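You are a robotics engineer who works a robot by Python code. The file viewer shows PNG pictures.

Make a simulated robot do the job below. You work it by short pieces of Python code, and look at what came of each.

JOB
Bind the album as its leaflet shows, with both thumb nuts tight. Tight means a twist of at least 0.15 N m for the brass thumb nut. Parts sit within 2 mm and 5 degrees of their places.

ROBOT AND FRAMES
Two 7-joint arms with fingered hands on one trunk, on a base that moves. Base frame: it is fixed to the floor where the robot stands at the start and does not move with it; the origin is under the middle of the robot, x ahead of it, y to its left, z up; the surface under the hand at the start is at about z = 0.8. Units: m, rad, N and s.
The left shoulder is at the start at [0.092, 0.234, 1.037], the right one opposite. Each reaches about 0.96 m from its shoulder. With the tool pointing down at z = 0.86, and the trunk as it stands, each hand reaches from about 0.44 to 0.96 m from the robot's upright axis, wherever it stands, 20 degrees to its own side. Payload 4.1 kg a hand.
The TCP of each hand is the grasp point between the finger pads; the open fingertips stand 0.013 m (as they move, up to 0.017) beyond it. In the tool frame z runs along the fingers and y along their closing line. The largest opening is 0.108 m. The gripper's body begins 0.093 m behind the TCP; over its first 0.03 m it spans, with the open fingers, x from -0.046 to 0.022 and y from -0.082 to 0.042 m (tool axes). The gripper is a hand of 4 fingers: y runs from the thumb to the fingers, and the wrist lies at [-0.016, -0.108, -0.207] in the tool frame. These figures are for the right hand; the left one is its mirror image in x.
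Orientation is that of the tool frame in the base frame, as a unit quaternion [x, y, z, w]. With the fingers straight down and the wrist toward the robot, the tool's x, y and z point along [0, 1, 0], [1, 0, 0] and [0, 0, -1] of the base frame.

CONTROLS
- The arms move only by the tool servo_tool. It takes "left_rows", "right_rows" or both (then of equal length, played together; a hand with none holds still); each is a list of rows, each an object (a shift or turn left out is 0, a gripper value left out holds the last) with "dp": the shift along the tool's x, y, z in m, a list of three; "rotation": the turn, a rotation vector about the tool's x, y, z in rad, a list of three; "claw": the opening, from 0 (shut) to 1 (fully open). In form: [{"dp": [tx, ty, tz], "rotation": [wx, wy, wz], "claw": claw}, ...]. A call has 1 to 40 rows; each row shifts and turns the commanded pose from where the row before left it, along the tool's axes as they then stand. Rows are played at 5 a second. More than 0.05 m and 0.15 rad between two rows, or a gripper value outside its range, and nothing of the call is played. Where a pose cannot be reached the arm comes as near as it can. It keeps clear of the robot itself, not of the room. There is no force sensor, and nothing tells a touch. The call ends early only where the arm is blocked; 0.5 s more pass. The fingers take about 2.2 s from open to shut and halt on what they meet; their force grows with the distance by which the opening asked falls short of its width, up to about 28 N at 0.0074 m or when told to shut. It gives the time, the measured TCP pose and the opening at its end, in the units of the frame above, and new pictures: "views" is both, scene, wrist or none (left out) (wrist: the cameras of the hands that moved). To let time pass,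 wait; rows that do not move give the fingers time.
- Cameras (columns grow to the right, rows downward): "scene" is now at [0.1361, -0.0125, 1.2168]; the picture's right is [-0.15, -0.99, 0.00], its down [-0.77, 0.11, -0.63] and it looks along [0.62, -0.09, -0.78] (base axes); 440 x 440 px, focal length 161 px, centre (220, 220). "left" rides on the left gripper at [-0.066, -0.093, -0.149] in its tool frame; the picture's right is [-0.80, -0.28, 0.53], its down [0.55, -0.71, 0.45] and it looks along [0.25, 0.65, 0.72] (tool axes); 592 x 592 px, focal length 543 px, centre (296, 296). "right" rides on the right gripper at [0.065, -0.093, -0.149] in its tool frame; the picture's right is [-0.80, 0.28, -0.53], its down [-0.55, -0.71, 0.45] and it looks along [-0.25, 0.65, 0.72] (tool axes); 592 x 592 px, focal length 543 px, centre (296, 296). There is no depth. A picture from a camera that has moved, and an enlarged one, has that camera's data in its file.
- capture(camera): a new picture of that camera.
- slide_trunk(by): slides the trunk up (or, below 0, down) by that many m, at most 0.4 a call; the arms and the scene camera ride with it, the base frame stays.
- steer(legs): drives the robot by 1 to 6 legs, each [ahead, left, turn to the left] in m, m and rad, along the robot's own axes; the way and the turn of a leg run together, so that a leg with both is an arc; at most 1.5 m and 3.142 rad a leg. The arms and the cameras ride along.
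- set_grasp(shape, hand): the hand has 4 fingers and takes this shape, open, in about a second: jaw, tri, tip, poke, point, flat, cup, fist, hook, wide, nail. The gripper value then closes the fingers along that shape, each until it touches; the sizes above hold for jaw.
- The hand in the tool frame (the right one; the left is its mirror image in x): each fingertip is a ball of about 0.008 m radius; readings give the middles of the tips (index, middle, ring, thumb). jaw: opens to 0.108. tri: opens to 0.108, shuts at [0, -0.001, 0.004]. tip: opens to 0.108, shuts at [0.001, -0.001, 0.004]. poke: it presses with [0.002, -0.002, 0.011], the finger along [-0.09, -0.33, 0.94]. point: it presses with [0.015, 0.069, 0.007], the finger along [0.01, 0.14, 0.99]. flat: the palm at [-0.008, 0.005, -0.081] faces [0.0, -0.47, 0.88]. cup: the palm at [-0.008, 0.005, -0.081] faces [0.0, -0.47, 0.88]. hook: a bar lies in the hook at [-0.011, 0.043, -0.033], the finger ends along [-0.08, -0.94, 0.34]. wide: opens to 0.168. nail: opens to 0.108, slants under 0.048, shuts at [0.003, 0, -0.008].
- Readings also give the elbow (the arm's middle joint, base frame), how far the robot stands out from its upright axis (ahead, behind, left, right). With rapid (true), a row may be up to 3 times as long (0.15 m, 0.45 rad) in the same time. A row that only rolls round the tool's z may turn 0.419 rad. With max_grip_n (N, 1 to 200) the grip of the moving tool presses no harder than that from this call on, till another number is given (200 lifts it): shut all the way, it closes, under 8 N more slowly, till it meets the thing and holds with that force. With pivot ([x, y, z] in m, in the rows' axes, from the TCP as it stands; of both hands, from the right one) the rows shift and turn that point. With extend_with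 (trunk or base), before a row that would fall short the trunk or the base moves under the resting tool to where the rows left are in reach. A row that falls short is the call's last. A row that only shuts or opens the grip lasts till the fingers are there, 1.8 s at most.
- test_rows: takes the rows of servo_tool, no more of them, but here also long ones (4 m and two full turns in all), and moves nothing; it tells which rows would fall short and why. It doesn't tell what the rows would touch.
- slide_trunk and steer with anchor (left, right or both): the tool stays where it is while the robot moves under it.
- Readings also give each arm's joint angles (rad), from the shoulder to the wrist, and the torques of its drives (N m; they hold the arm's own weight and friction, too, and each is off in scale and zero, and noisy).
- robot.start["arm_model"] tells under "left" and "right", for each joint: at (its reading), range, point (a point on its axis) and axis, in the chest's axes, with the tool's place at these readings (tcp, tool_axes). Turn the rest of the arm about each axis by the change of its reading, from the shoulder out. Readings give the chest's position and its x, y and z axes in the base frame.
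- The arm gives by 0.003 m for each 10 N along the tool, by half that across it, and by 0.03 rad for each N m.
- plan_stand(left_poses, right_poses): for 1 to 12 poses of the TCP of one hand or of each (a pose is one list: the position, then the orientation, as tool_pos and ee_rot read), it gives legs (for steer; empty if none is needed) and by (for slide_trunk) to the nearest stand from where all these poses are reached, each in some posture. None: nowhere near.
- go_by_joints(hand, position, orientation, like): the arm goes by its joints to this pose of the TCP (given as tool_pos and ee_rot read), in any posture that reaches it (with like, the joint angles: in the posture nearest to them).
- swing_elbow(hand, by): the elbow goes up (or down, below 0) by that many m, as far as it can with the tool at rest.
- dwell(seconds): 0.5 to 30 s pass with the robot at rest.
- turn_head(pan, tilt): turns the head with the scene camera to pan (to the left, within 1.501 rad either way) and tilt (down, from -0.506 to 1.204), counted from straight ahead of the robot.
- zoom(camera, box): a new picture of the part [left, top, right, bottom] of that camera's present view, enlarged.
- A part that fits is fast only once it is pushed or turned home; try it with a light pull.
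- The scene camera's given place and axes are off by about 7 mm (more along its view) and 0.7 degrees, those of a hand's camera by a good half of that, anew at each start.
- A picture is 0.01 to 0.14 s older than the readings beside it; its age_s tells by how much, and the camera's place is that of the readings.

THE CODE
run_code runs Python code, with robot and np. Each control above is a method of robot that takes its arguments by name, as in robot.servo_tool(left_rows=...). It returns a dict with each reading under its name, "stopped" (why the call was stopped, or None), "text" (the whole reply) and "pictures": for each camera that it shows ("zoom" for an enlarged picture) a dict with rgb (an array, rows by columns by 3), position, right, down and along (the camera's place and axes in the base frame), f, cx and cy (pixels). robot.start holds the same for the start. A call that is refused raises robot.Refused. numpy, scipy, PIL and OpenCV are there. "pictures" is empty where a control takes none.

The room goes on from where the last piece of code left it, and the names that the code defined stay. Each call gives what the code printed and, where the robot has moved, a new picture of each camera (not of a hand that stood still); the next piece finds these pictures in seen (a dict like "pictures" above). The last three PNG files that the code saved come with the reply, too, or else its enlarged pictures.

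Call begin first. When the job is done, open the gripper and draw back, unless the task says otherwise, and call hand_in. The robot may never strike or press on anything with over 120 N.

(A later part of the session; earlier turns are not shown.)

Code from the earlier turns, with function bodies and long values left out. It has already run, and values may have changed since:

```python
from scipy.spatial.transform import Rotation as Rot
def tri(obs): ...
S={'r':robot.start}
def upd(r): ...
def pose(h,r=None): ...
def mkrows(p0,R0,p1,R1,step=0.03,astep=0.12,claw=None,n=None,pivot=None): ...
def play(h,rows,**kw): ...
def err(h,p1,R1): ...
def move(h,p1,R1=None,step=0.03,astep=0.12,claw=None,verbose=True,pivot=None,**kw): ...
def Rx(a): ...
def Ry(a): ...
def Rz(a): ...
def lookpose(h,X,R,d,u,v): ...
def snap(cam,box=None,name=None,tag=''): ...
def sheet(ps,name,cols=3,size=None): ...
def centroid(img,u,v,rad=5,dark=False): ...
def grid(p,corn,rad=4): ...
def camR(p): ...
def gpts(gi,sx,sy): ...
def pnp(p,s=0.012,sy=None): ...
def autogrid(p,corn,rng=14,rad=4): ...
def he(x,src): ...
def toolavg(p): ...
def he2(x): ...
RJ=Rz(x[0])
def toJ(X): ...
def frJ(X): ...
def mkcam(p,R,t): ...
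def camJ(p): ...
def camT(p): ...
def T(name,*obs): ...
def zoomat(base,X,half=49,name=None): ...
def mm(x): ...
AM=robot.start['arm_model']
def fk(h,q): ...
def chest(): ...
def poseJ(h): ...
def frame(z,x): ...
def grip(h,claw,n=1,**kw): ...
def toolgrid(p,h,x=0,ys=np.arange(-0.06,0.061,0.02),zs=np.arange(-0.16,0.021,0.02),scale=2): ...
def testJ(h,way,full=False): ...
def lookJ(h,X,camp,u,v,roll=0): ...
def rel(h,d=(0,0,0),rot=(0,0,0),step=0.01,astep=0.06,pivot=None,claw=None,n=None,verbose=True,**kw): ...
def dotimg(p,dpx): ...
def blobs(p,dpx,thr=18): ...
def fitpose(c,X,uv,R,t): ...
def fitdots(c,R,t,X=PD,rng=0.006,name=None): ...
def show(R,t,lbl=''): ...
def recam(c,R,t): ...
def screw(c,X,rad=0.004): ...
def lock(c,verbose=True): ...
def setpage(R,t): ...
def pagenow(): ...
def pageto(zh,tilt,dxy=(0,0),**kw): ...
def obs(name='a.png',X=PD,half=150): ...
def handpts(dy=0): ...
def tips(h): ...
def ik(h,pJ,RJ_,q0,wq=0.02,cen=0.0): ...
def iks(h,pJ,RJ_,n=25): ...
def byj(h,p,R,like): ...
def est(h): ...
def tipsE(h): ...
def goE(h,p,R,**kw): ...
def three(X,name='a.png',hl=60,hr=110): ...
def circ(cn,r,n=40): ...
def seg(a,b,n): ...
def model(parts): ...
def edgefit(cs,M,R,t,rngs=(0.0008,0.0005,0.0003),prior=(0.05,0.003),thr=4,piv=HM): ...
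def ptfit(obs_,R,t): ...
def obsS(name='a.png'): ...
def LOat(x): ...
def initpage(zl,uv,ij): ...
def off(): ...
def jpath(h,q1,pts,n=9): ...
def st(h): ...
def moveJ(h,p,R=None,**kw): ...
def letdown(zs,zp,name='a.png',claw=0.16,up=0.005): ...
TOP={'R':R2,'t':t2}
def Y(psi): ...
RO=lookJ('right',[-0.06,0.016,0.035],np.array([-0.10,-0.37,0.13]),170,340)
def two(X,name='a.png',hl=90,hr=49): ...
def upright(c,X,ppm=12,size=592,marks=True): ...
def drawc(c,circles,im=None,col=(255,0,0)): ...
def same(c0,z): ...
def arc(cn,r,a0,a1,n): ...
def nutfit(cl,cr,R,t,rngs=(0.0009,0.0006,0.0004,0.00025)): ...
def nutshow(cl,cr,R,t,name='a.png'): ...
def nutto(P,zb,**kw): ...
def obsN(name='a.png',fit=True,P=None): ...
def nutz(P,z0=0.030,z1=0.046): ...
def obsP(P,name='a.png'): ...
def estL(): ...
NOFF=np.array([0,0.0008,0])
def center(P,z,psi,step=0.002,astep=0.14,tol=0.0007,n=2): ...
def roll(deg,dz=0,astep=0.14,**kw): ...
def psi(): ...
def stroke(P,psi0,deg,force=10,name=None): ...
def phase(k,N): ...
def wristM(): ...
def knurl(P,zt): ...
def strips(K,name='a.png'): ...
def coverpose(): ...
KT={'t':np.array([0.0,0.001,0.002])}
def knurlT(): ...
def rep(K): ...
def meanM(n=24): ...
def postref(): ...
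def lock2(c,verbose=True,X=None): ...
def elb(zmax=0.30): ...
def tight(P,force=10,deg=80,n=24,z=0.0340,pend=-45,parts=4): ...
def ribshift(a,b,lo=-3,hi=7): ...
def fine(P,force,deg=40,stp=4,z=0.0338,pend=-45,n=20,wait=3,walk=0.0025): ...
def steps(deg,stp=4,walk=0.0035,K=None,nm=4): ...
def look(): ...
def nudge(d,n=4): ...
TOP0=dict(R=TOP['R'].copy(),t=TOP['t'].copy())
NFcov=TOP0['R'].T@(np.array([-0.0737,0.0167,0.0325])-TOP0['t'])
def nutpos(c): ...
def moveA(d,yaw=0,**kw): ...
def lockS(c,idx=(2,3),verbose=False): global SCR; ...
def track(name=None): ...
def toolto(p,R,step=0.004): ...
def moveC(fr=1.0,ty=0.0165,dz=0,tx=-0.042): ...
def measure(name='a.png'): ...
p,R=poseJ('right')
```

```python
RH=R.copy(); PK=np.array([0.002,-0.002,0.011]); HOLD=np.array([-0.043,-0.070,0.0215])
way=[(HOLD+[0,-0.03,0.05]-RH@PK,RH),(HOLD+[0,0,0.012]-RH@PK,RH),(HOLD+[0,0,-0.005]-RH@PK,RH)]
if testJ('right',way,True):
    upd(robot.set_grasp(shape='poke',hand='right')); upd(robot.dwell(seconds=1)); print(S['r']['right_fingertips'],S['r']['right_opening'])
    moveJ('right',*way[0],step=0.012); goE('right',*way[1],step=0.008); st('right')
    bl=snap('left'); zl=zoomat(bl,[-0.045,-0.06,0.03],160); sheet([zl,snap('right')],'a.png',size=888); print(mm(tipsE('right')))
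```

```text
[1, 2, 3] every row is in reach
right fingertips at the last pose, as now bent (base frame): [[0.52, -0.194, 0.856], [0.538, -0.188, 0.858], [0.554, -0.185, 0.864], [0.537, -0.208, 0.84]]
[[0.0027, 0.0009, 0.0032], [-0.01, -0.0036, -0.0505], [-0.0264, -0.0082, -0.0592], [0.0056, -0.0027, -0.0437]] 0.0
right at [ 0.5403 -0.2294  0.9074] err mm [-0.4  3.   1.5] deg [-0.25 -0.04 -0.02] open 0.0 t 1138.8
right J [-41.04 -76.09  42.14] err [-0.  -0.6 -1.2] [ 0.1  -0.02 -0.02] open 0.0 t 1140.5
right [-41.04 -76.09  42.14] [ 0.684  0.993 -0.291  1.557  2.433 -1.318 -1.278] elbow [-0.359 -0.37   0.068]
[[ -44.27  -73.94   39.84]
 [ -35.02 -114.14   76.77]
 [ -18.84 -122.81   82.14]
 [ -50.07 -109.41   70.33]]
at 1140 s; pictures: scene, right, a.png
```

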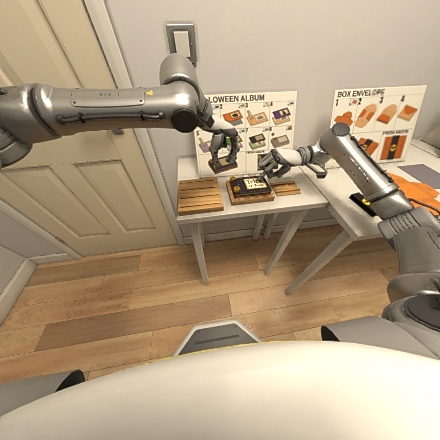

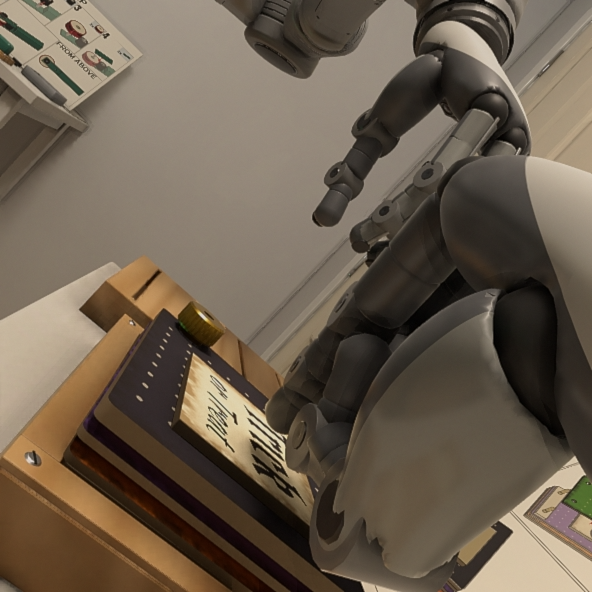

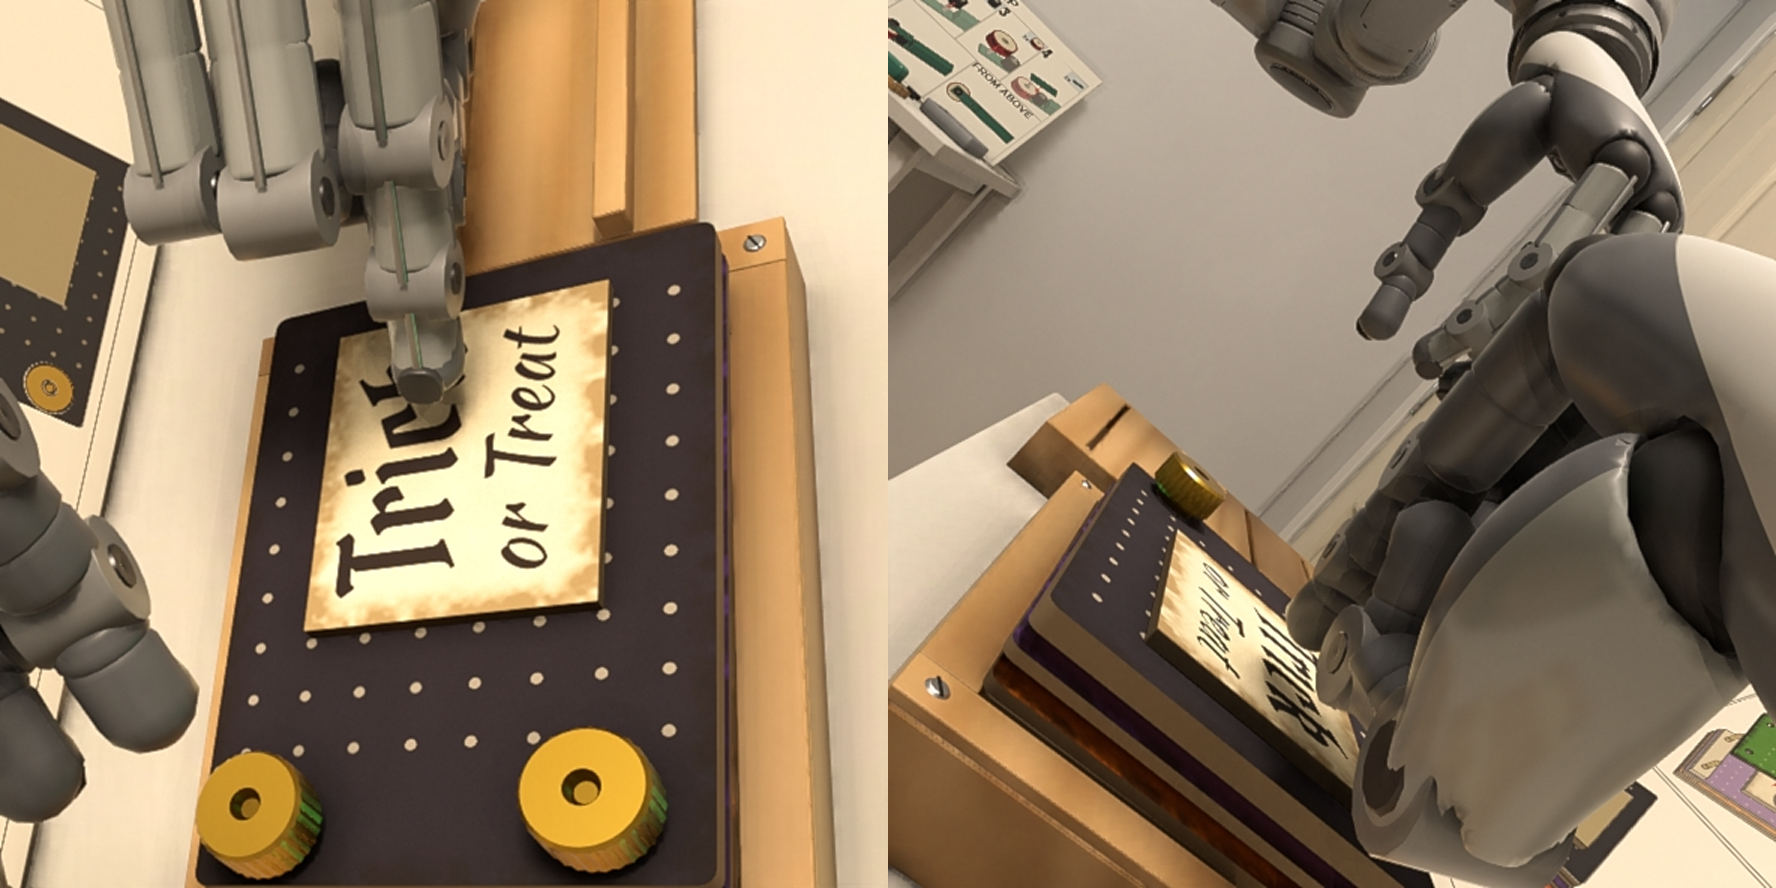

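```python
upd(robot.swing_elbow(hand='right',by=0.06)); st('right')
def jac(h):
    q=np.array(S['r'][h+'_joint angles']); c_,A_=chest(); p0=fk(h,q)[0]
    return np.array([RJ.T@A_.T@(fk(h,q+1e-4*np.eye(7)[i])[0]-p0)/1e-4 for i in range(7)])
def tq(h,n=4): return np.mean([upd(robot.dwell(seconds=0.5))[h+'_joint torques'] for i in range(n)],0)
goE('right',HOLD+[0,0,0.004]-RH@PK,RH,step=0.003); tR0=tq('right')
def forceR():
    d=tq('right')-tR0; return np.linalg.lstsq(jac('right'),d,rcond=None)[0]
for i in range(7):
    rel('right',[0,0,-0.002],step=0.001,verbose=False); F=forceR(); print(mm(poseJ('right')[0]),F.round(1),S['r']['right_fingertips'][0])
    if F[2]<-11: break
bl=snap('left'); zl=zoomat(bl,[-0.045,-0.06,0.03],160); sheet([zl,snap('right')],'a.png',size=888); st('right')
```

```text
right [-40.62 -77.65  41.34] [ 0.81   1.134 -0.572  1.52   2.66  -1.222 -1.447] elbow [-0.356 -0.389  0.123]
right J [-41.83 -75.16  36.54] err [0.1 1.8 1.7] [0.13 0.21 0.05] open 0.0 t 1142.4
[-43.13 -75.02  33.74] [-1.3 -0.  -0.2] [0.0027, 0.0009, 0.0032]
[-42.03 -75.94  32.04] [-0.4  0.  -0.8] [0.0027, 0.0009, 0.0032]
[-42.82 -77.38  28.74] [-0.4  0.5 -1.9] [0.0035, 0.0005, 0.0037]
[-42.98 -76.41  29.34] [-0.   0.3 -2.9] [0.0017, 0.0009, 0.003]
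[-41.93 -75.96  27.34] [-0.5  1.4 -5.7] [0.0026, 0.0024, 0.0038]
[-42.87 -77.57  27.84] [-0.8  2.7 -7.2] [0.002, 0.0031, 0.0033]
[-42.72 -76.99  26.24] [-1.   1.8 -9.3] [0.0018, 0.0028, 0.0045]
right [-42.72 -76.99  26.24] [ 0.717  1.052 -0.431  1.525  2.539 -1.269 -1.393] elbow [-0.362 -0.383  0.088]
at 1167 s; pictures: scene, right, a.png
```

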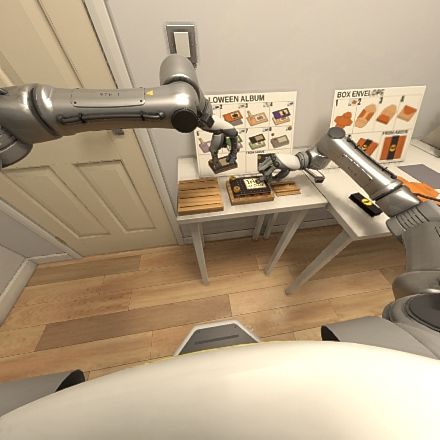

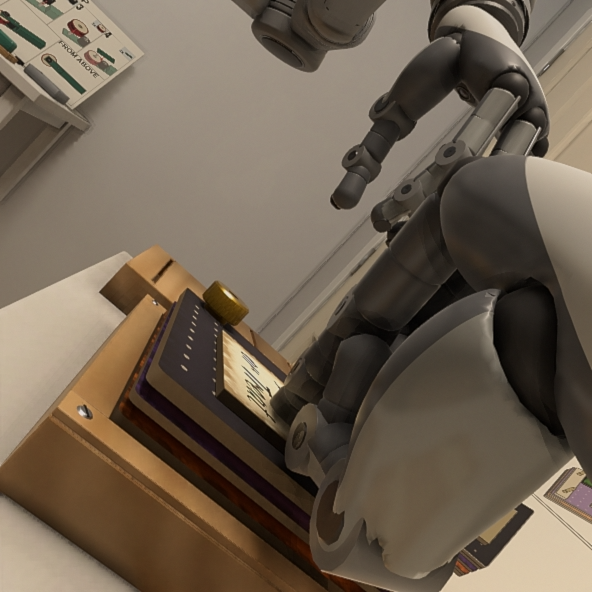

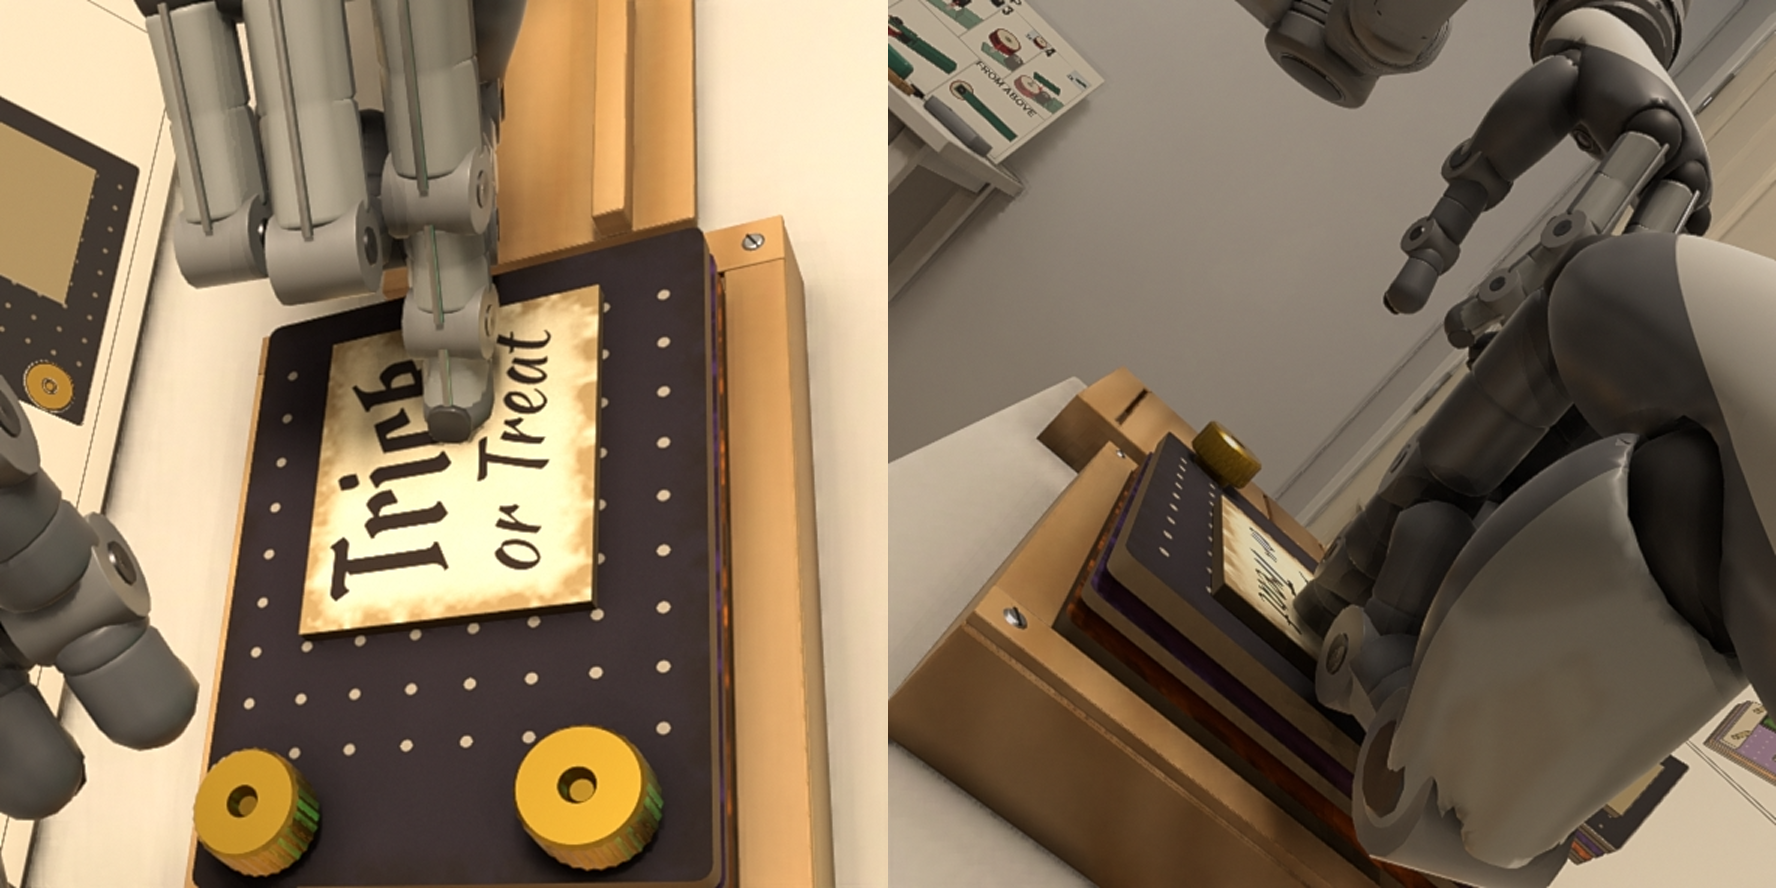

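```python
def upTOP():
    bl=snap('left'); zl=zoomat(bl,[-0.045,-0.04,0.01],160); cl=lock(camJ(zl))
    R,t,n,e=fitdots(cl,TOP['R'],TOP['t'],rng=0.003); show(R,t,'left %d %.2f'%(n,e)); TOP['R'],TOP['t']=R,t
upTOP()
def thumbok():
    ft=np.array(S['r']['left_fingertips']); return ft[3,1]<-0.012 and ft[0,1]>0.008 and ft[1,1]>0.008
def fine(cov,force,deg=40,stp=4,dzg=0.0008,pend=-45,n=16,wait=2,walk=0.0022,nm=2):
    P=nutpos(cov); z=P[2]+dzg
    center(P,z,psi(),n=1); roll(psi()-(pend+deg),0,astep=0.2); elb(0.285); center(P,z,pend+deg)
    KT['t']=np.array([0.0002,0.0012,0.002])
    grip('left',0.0,max_grip_n=force); upd(robot.dwell(seconds=wait)); K=[knurlT()]; print(S['r']['left_fingertips'],'nut',mm(K[0]['tp'][:2])); sl=0; Ms=[]
    for k in range(int(round(deg/stp))):
        if not thumbok(): print('grip unsafe'); break
        roll(stp,astep=0.035); K.append(knurlT()); s,c=ribshift(K[-2],K[-1],-3,stp+3); sl+=s
        v=[K[-1]['M']]; t_=[S['r']['left_joint torques'][4:]]
        for i in range(nm-1): upd(robot.dwell(seconds=0.5)); v.append(wristM()); t_.append(S['r']['left_joint torques'][4:])
        Ms.append(np.mean(v))
        print(round(K[-1]['psi'],1),'slip',s,round(c,2),'turned',round(K[0]['psi']-K[-1]['psi']-sl,1),'nut',mm(K[-1]['tp'][:2]),'M',round(np.mean(v),2),np.mean(t_,0).round(2),mm(K[-1]['ft'][[0,1,3],:2]).ravel())
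        if np.linalg.norm((K[-1]['tp']-K[0]['tp'])[:2])>walk or c<0.4: print('nut walks in the grip, stop'); break
    m=meanM(n) if thumbok() else np.nan; grip('left',0.29); roll(2,astep=0.02); m0=meanM(n)
    print('TWIST',round(m-m0,3)); strips(K[-12:]); return K
P=nutpos(NFcov); print(mm(P))
if testJ('left',[(np.r_[P[:2],0.06],Y(-45)),(np.r_[P[:2],0.033],Y(-45)),(np.r_[P[:2],0.033],Y(0))]):
    goE('left',np.r_[P[:2],0.06]-Y(-30)@NOFF,Y(-30),step=0.012,astep=0.1); center(P,0.046,-20); center(P,P[2]+0.001,-10); st('left'); st('right')
```

```text
screws 3 corr [ 0.41  0.7  -0.29] res [-0.05  0.1   0.12 -0.02 -0.07 -0.08]
left 28 0.08 HB [-10.74  17.15  18.11] HF [-74.74  17.05  18.13] rpy [0.26 0.02 0.1 ]
[-74.73  17.2   31.85]
[1, 2, 4] every row is in reach
left J [-76.03  18.11  59.34] err [-1.4  0.3 -1.4] [-0.13  0.15 -0.02] open 0.0325 t 1168.5
centred: off [ 0.58 -0.19  0.17] rot [ 0.12  0.12 -0.11]
centred: off [-0.04 -0.07  0.12] rot [ 0.18 -0.09 -0.11]
left [-74.74  17.87  32.14] [ 1.674  0.44  -1.463  1.948  0.984 -1.452  1.766] elbow [-0.178  0.396  0.274]
right [-42.63 -77.43  26.14] [ 0.714  1.051 -0.433  1.524  2.539 -1.269 -1.396] elbow [-0.363 -0.381  0.089]
at 1175 s; pictures: scene, left, 2261_zoom.png
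```

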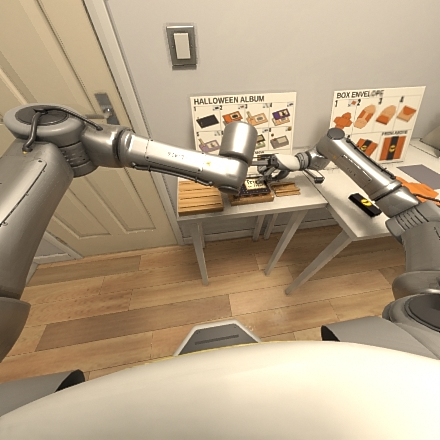

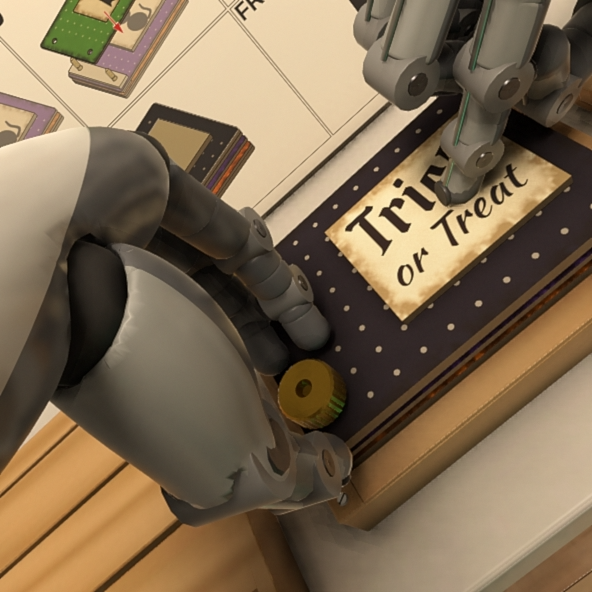

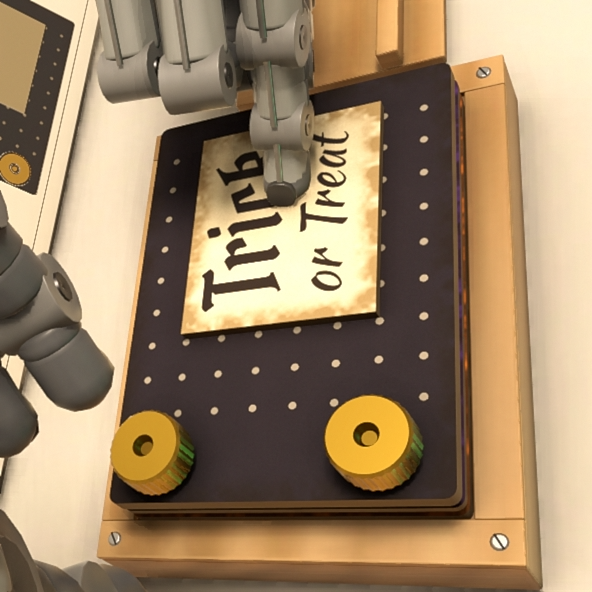

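```python
KF=fine(NFcov,14,deg=48,pend=-50)
```

```text
centred: off [ 0.01 -0.18  0.2 ] rot [ 0.23 -0.08 -0.02]
centred: off [ 0.04 -0.12 -0.62] rot [ 0.17 -0.21  0.1 ]
left opening 0.0038 [[-0.0121, 0.0121, 0.0063], [0.0102, 0.0122, 0.0063], [0.0266, -0.008, -0.0597], [0.0014, -0.0185, 0.0053]]
[[-0.0131, 0.0008, 0.0026], [0.0112, -0.0026, 0.0005], [0.0266, -0.0039, -0.0704], [-0.0039, 0.0092, -0.0032]] nut [2.3  2.82]
grip unsafe
left opening 0.0317 [[-0.0091, 0.0232, 0.0041], [0.0086, 0.0238, 0.0047], [0.0266, -0.0073, -0.0598], [0.0026, -0.0234, 0.0031]]
M 0.349 +- 0.019 [16.47  5.76  9.44 -1.33 -1.63 -0.28 -0.16] psi -3.7
TWIST nan
at 1196 s; pictures: scene, left, a.png
```

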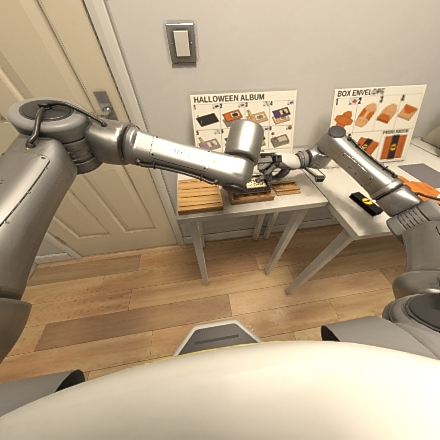

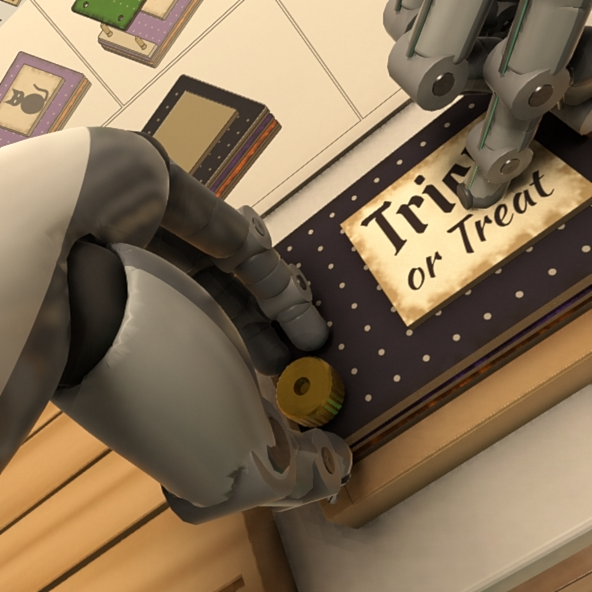

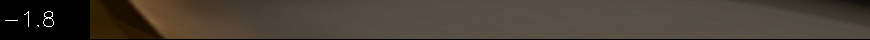

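```python
KT['t']=np.array([0.0002,0.0012,0.002]); k=knurlT()
b=snap('left'); c0=lock2(camJ(b)); z=zoomat(b,nutpos(NFcov),60); cz=same(c0,z); P=nutpos(NFcov)
b=snap('right'); zr=zoomat(b,P,70)
sheet([KF[0]['c'],drawc(cz,[circ(P,0.0033,40)[0],circ(P,0.0106,80)[0]]),upright(camJ(zr),P,ppm=10,size=592)],'a.png')
print(mm(estL()[0]),mm(P),mm(k['tp']),forceR().round(1))
```

```text
left lock pts 28 corr [-1.16 -0.71  0.55] rms 0.06
[-75.81  17.42  31.03] [-74.73  17.2   31.85] [0.38 3.34 2.  ] [-1.5  1.6 -8.7]
at 1199 s; pictures: scene, a.png
```

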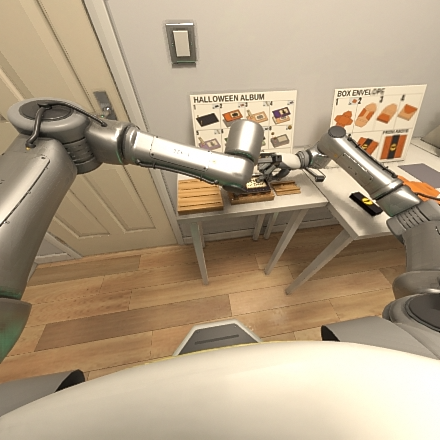

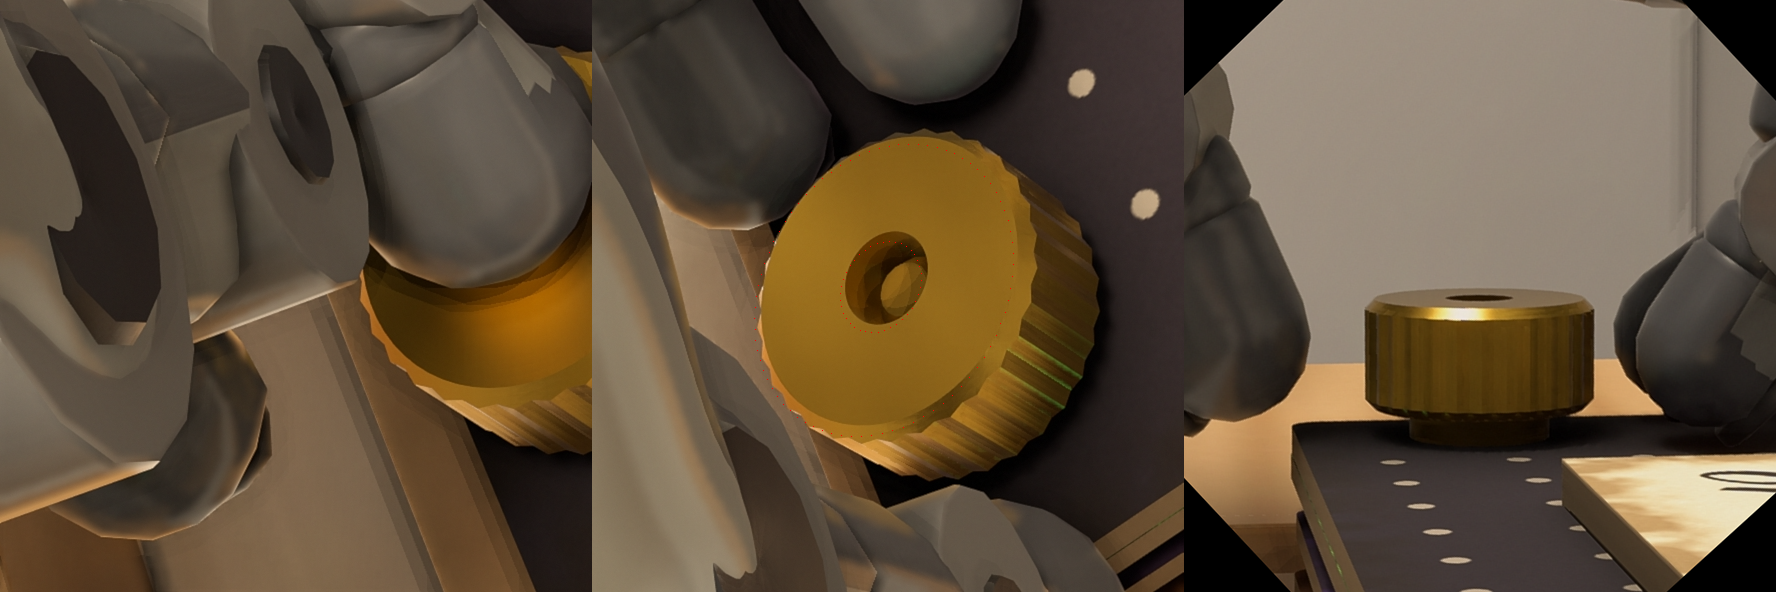

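```python
NFcov[2]=0.0138; P=nutpos(NFcov)
def side(P,ppm=12):
    b=snap('right'); return upright(camJ(zoomat(b,P-[0,0,0.004],70)),P-[0,0,0.004],ppm=ppm,size=592)
center(P,P[2]+0.0022,-2); V=[side(P)]
grip('left',0.14,max_grip_n=15); upd(robot.dwell(seconds=1.5)); print(S['r']['left_fingertips'],S['r']['left_opening'],S['r']['left_joint torques']); V.append(side(P))
KT['t']=np.array([0.0002,0.0012,0.002]); k=knurlT(); V.append(k['c']); print(mm(k['tp']),mm(estL()[0]-P))
sheet(V,'a.png')
```

```text
centred: off [-0.29  0.1   0.16] rot [0.04 0.01 0.11]
left opening 0.0191 [[-0.01, 0.0168, 0.0035], [0.0098, 0.0135, 0.003], [0.0275, -0.0072, -0.062], [-0.0003, -0.0148, 0.0022]]
[[-0.0084, 0.0144, 0.0037], [0.0096, 0.0148, 0.0041], [0.027, -0.0066, -0.0632], [0.0002, -0.0147, 0.0025]] 0.0157 [11.81, 4.66, 5.13, -0.77, -0.05, 0.13, -0.3]
[-2.34 -1.1   2.  ] [-1.35 -0.1   8.54]
at 1204 s; pictures: scene, left, a.png
```

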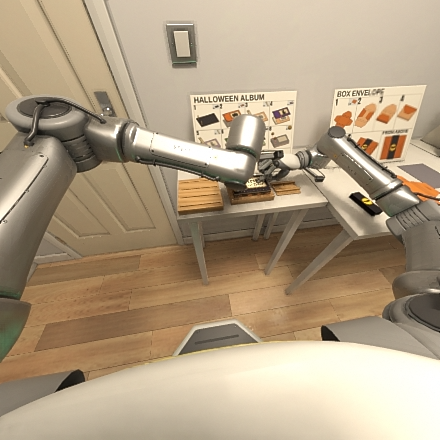

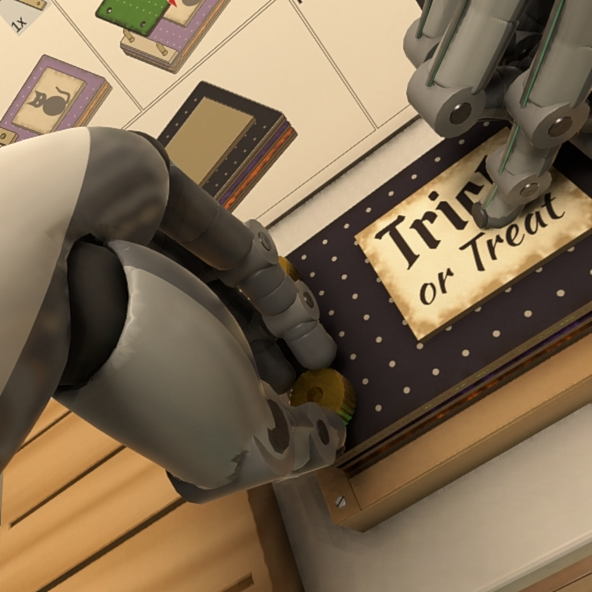

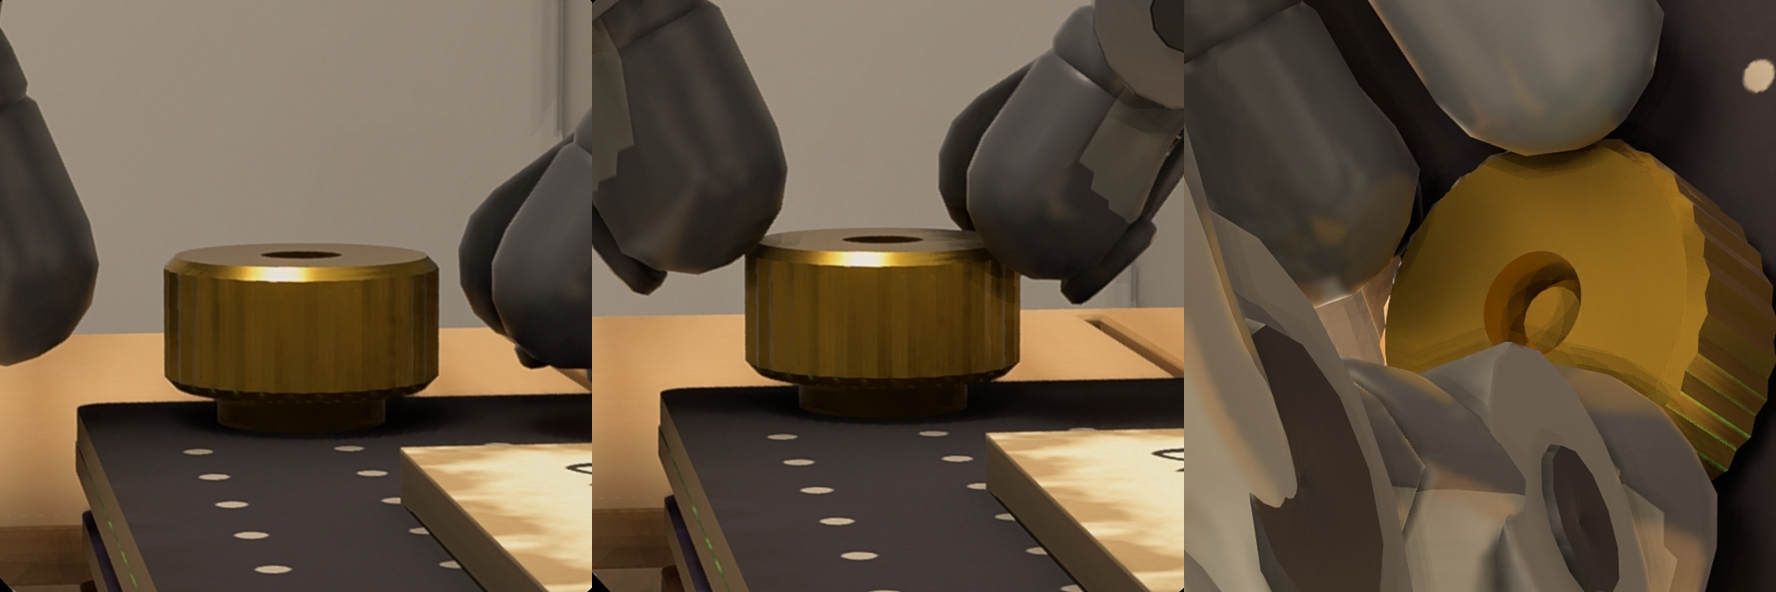

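```python
grip('left',0.29); print(mm(estL()[0]-P))
center(P,P[2]+0.0008,-2,tol=0.0004,n=3); V=[side(P)]; print(S['r']['left_joint torques'])
grip('left',0.13,max_grip_n=10); upd(robot.dwell(seconds=1.5)); print(S['r']['left_fingertips'],S['r']['left_opening'],S['r']['left_joint torques']); V.append(side(P))
KT['t']=np.array([0.0002,0.0012,0.002]); k=knurlT(); V.append(k['c']); print(mm(k['tp']),mm(estL()[0]-P))
sheet(V,'a.png')
```

```text
left opening 0.0325 [[-0.0087, 0.023, 0.0041], [0.0104, 0.0245, 0.0043], [0.0273, -0.0079, -0.0601], [0.0008, -0.0241, 0.003]]
[-1.52 -0.03  2.72]
centred: off [-0.15 -0.16  0.3 ] rot [ 0.04 -0.04  0.06]
[16.26, 5.89, 8.81, -1.48, -1.65, -0.28, -0.07]
left opening 0.015 [[-0.0086, 0.0111, 0.003], [0.01, 0.0116, 0.0027], [0.0269, -0.0072, -0.0652], [-0.0008, -0.01, 0.0016]]
[[-0.0091, 0.0127, 0.0033], [0.0103, 0.0129, 0.0043], [0.0273, -0.0074, -0.061], [-0.0006, -0.0121, 0.0013]] 0.0138 [10.25, 2.17, 3.09, -0.48, 0.61, 0.92, -0.25]
[1.5  1.74 2.  ] [-1.15 -0.18  8.08]
at 1211 s; pictures: scene, a.png
```

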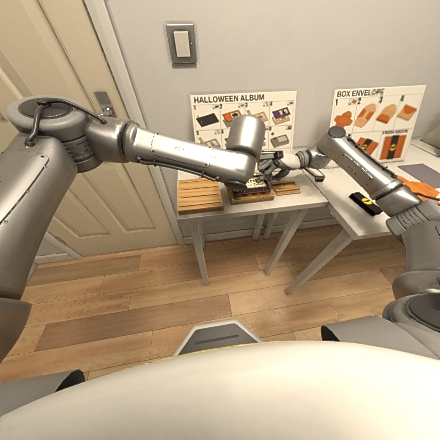

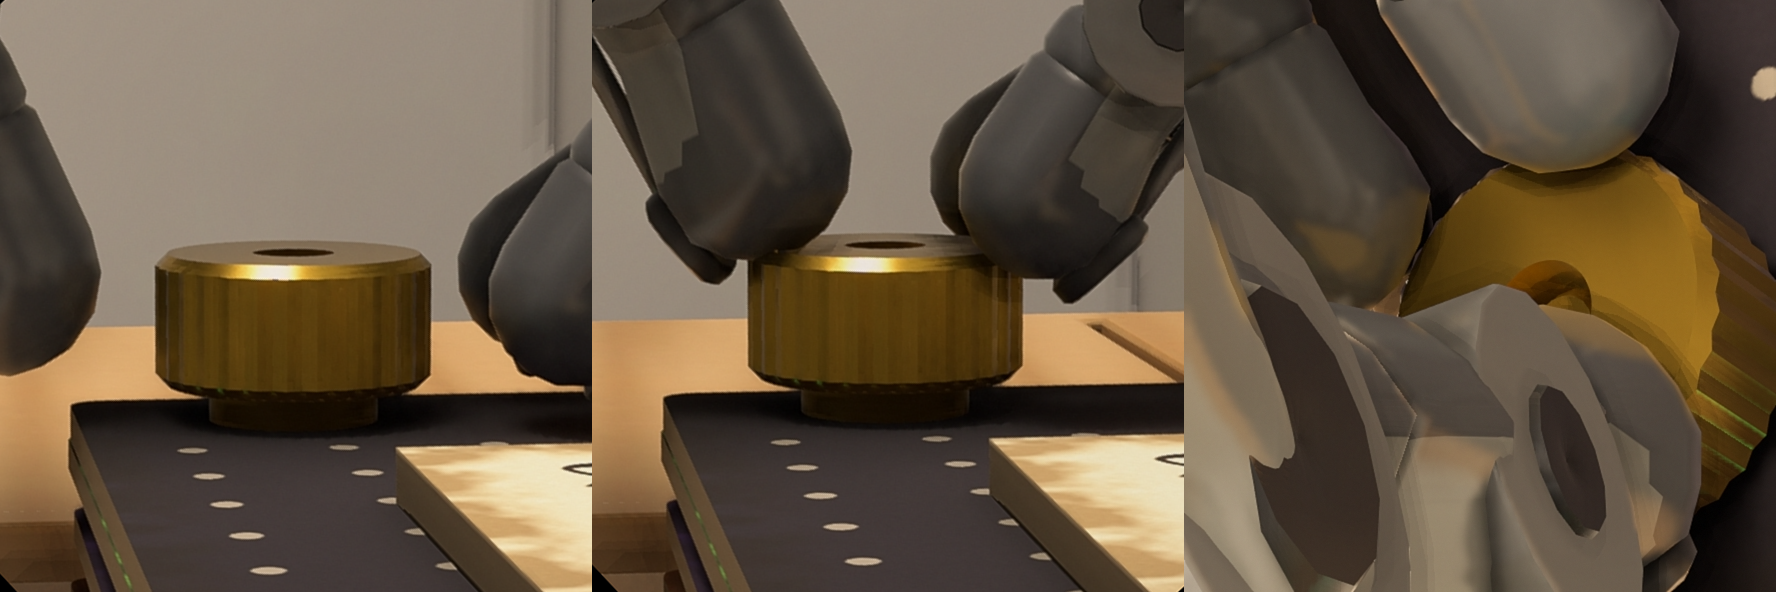

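```python
grip('left',0.29); print(mm(estL()[0]-P))
center(P,P[2]+0.0010,-2,tol=0.0004,n=3); V=[]
r=play('left',[{'claw':0.22}],max_grip_n=6); print(r['text'][:1500])
def state(l=''): print(l,S['r']['left_opening'],mm(np.array(S['r']['left_fingertips'])[[0,1,3]]).ravel(),S['r']['left_joint torques'],mm(estL()[0]-P))
state('0.22'); V.append(side(P))
r=play('left',[{'claw':0.17}],max_grip_n=6); state('0.17'); V.append(side(P))
upd(robot.dwell(seconds=1.5)); state('wait'); V.append(side(P))
sheet(V,'a.png')
```

```text
left opening 0.0315 [[-0.0093, 0.0234, 0.0047], [0.0101, 0.023, 0.0038], [0.0269, -0.007, -0.0592], [0.0009, -0.0241, 0.0025]]
[-0.9  -0.27  0.72]
centred: off [-0.29  0.51  0.05] rot [0.04 0.02 0.06]
time: 1217.5
left_tool_pos: [0.4772, -0.1203, 0.8579]
left_ee_rot: [0.625, 0.781, 0.0, 0.0]
left_opening: 0.0245
left_shape: tri
left_fingertips: [[-0.0085, 0.0193, 0.004], [0.0094, 0.0202, 0.0042], [0.0271, -0.0072, -0.0598], [0.0013, -0.0202, 0.0029]]
left_joint angles: [1.702, 0.412, -1.461, 1.925, 1.03, -1.534, 1.89]
left_joint torques: [16.57, 5.79, 9.18, -1.75, -1.61, -0.21, -0.21]
left_elbow: [0.286, 0.2054, 1.0951]
right_tool_pos: [0.5321, -0.2062, 0.8507]
right_ee_rot: [-0.164, 0.908, 0.385, 0.01]
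right_opening: 0.0
right_shape: poke
right_fingertips: [[0.0015, 0.0033, 0.0037], [-0.0104, -0.0039, -0.0505], [-0.0274, -0.0086, -0.0601], [0.0065, -0.0028, -0.0441]]
right_joint angles: [0.719, 1.056, -0.429, 1.527, 2.543, -1.269, -1.388]
right_joint torques: [11.58, 8.02, 3.79, 0.34, -0.32, -0.12, -0.04]
right_elbow: [0.2993, -0.5794, 0.91]
left joints allow a turn about the tool's z of: [3.491, -1.571]
trunk travel left (down, up): [-0.529, 0.411]
robot x, y, heading: [-0.116, -0.1305, 0.246]
stands out: [0.676, 0.289, 0.312, 0.62]
chest position: [-0.1138, -0.132, 1.0212]
chest axes: [[0.9694, 0.2454, -0.0032], [-0.2453, 0.9694, 0.002], [0.0036, -0.0012, 1.0]]
head pan, tilt: [-0.148, 0.883]
0.22 0.0245 [ -8.5  19.3   4.    9.4  20.2   4.2   1.3 -20.2   2.9] [16.57, 5.79, 9.18, -1.75, -1.61, -0.21, -0.21] [-1.04  0.65  0.94]
0.17 0.0174 [-10.6  16.5   4.3  10.1  17.    4.2   0.9 -19.1   3.9] [16.22, 6.35, 9.41, -2.41, -1.56, -0.37, -0.28] [-1.18  0.25  1.24]
wait 0.0161 [-10.2  17.7   5.1  10.1  17.    4.2   0.5 -18.    4.4] [16.53, 5.77, 9.44, -0.97, -1.72, -0.55, -0.18] [-1.3  -0.41  1.25]
at 1221 s; pictures: scene, left, a.png
```

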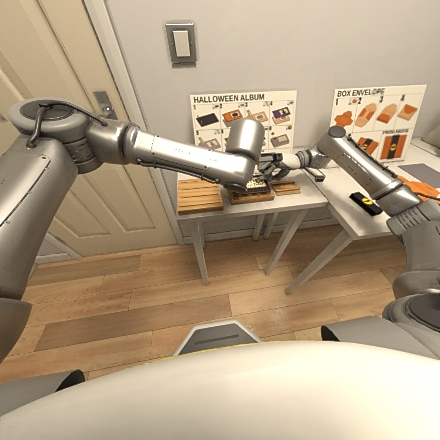

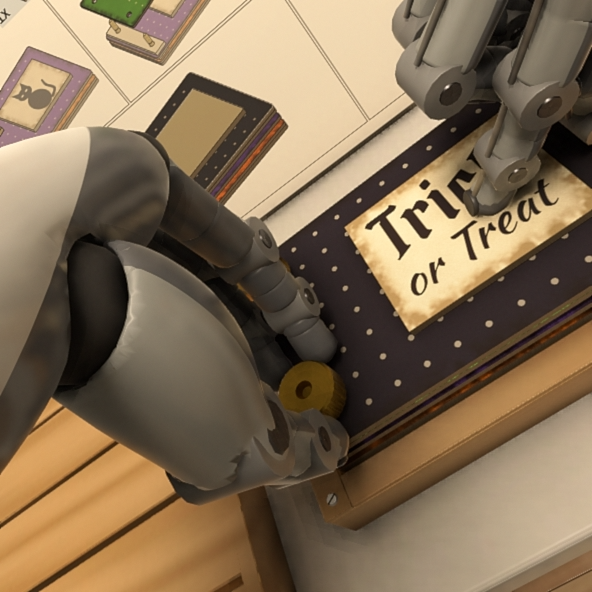

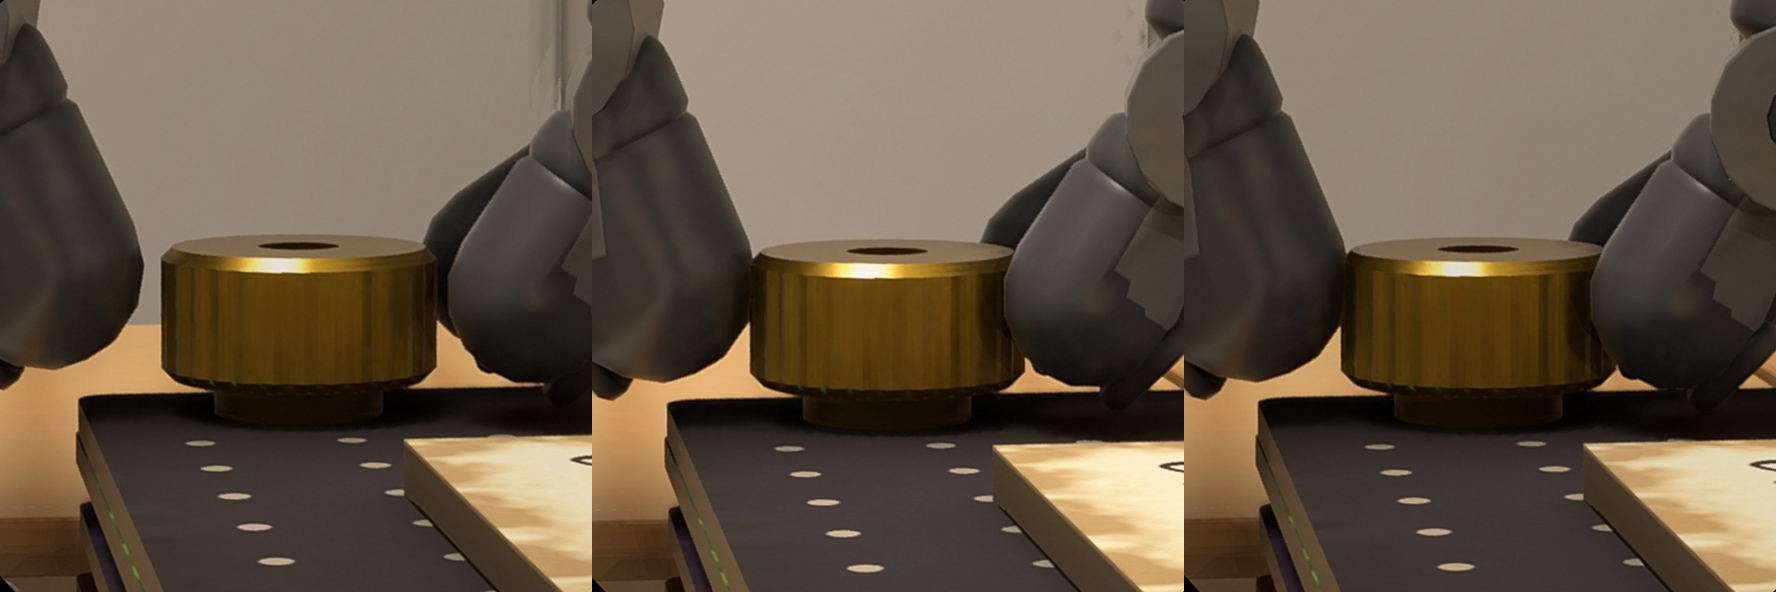

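```python
V=[]
rel('left',[0,0,-0.0012],step=0.0004,verbose=False); state('lower'); V.append(side(P))
r=play('left',[{'claw':0.13}],max_grip_n=6); state('0.13'); V.append(side(P))
upd(robot.dwell(seconds=2)); state('wait'); V.append(side(P))
sheet(V,'a.png')
```

```text
lower 0.0171 [-10.2  15.4   4.9  10.1  17.    4.2   0.5 -18.    4.4] [15.37, 6.18, 8.74, -2.47, -1.68, -0.68, -0.21] [-1.01 -0.48 -0.28]
0.13 0.0166 [-10.2  15.4   4.9  10.1  15.3   4.7   1.6 -17.3   2.5] [14.87, 6.15, 7.53, -1.33, -1.38, -0.42, -0.21] [-0.97 -0.45  0.15]
wait 0.0146 [ -9.1  12.    3.4   8.9  12.5   2.8  -1.3 -10.    1.3] [10.38, 3.45, 2.58, 0.7, 0.64, 0.46, -0.31] [-0.02  0.18  8.31]
at 1225 s; pictures: scene, left, a.png
```

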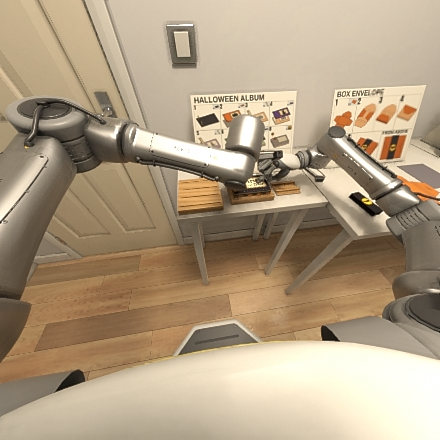

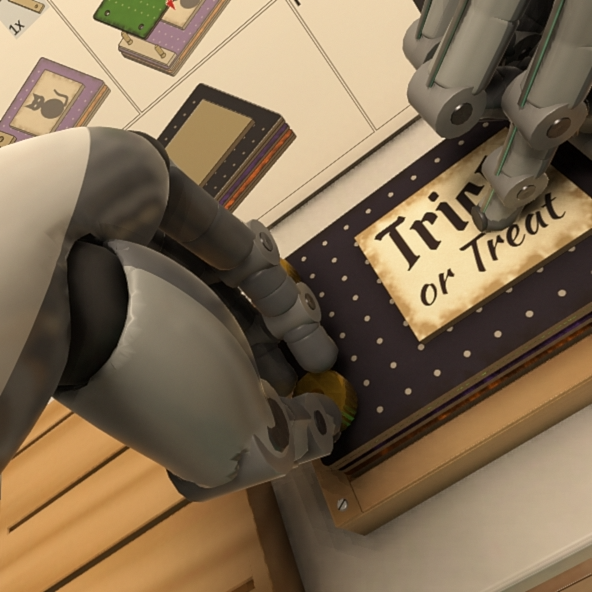

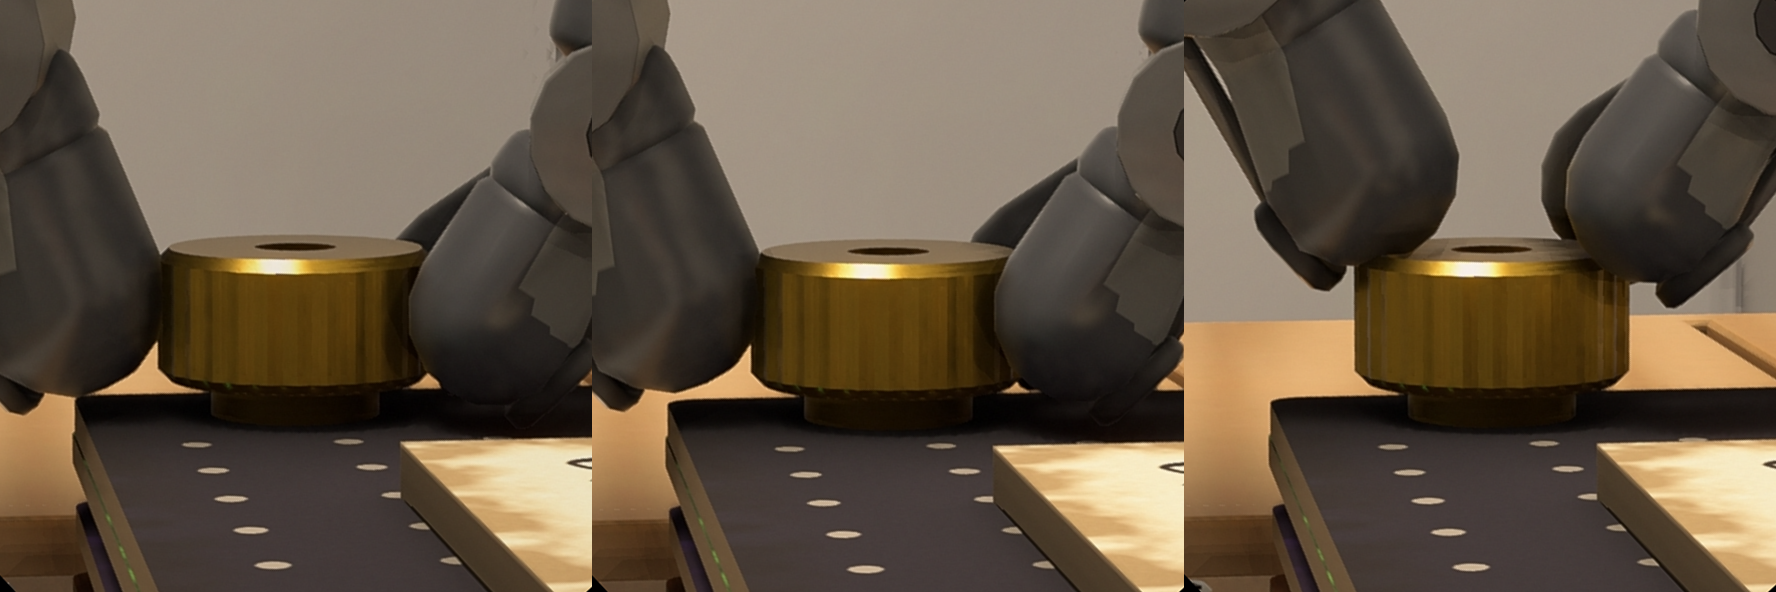

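```python
tl=tq('left'); grip('left',0.29); tl0=tq('left'); print('left force when ridden up',np.linalg.lstsq(jac('left'),tl-tl0,rcond=None)[0].round(1))
rel('right',[0,0,0.014],step=0.002,verbose=False); print(forceR().round(1),mm(poseJ('right')[0]))
center(P,P[2]+0.0012,-2,tol=0.0005,n=3); V=[side(P)]
r=play('left',[{'claw':0.13}],max_grip_n=6); state('0.13'); V.append(side(P))
upd(robot.dwell(seconds=2)); state('wait'); V.append(side(P))
sheet(V,'a.png')
```

```text
left opening 0.0302 [[-0.0101, 0.0228, 0.0036], [0.0101, 0.023, 0.0048], [0.0267, -0.0073, -0.0594], [0.0019, -0.0245, 0.0032]]
left force when ridden up [  1.2   0.2 -15.4]
[-0.8 -0.4  0.1] [-42.7  -76.9   35.24]
centred: off [-0.15  0.3   0.3 ] rot [0.01 0.22 0.14]
0.13 0.0206 [ -9.   17.6   3.4   9.9  17.3   3.6   0.3 -17.7   3. ] [16.22, 7.18, 9.82, -2.63, -1.98, -0.49, -0.09] [-1.39  0.29  1.1 ]
wait 0.0182 [ -9.3  16.2   4.   10.1  14.8   2.3  -0.7 -15.8   3.1] [17.33, 7.42, 9.95, -2.88, -2.09, -0.49, -0.18] [-1.49  0.45  1.27]
at 1239 s; pictures: scene, right, left, a.png
```

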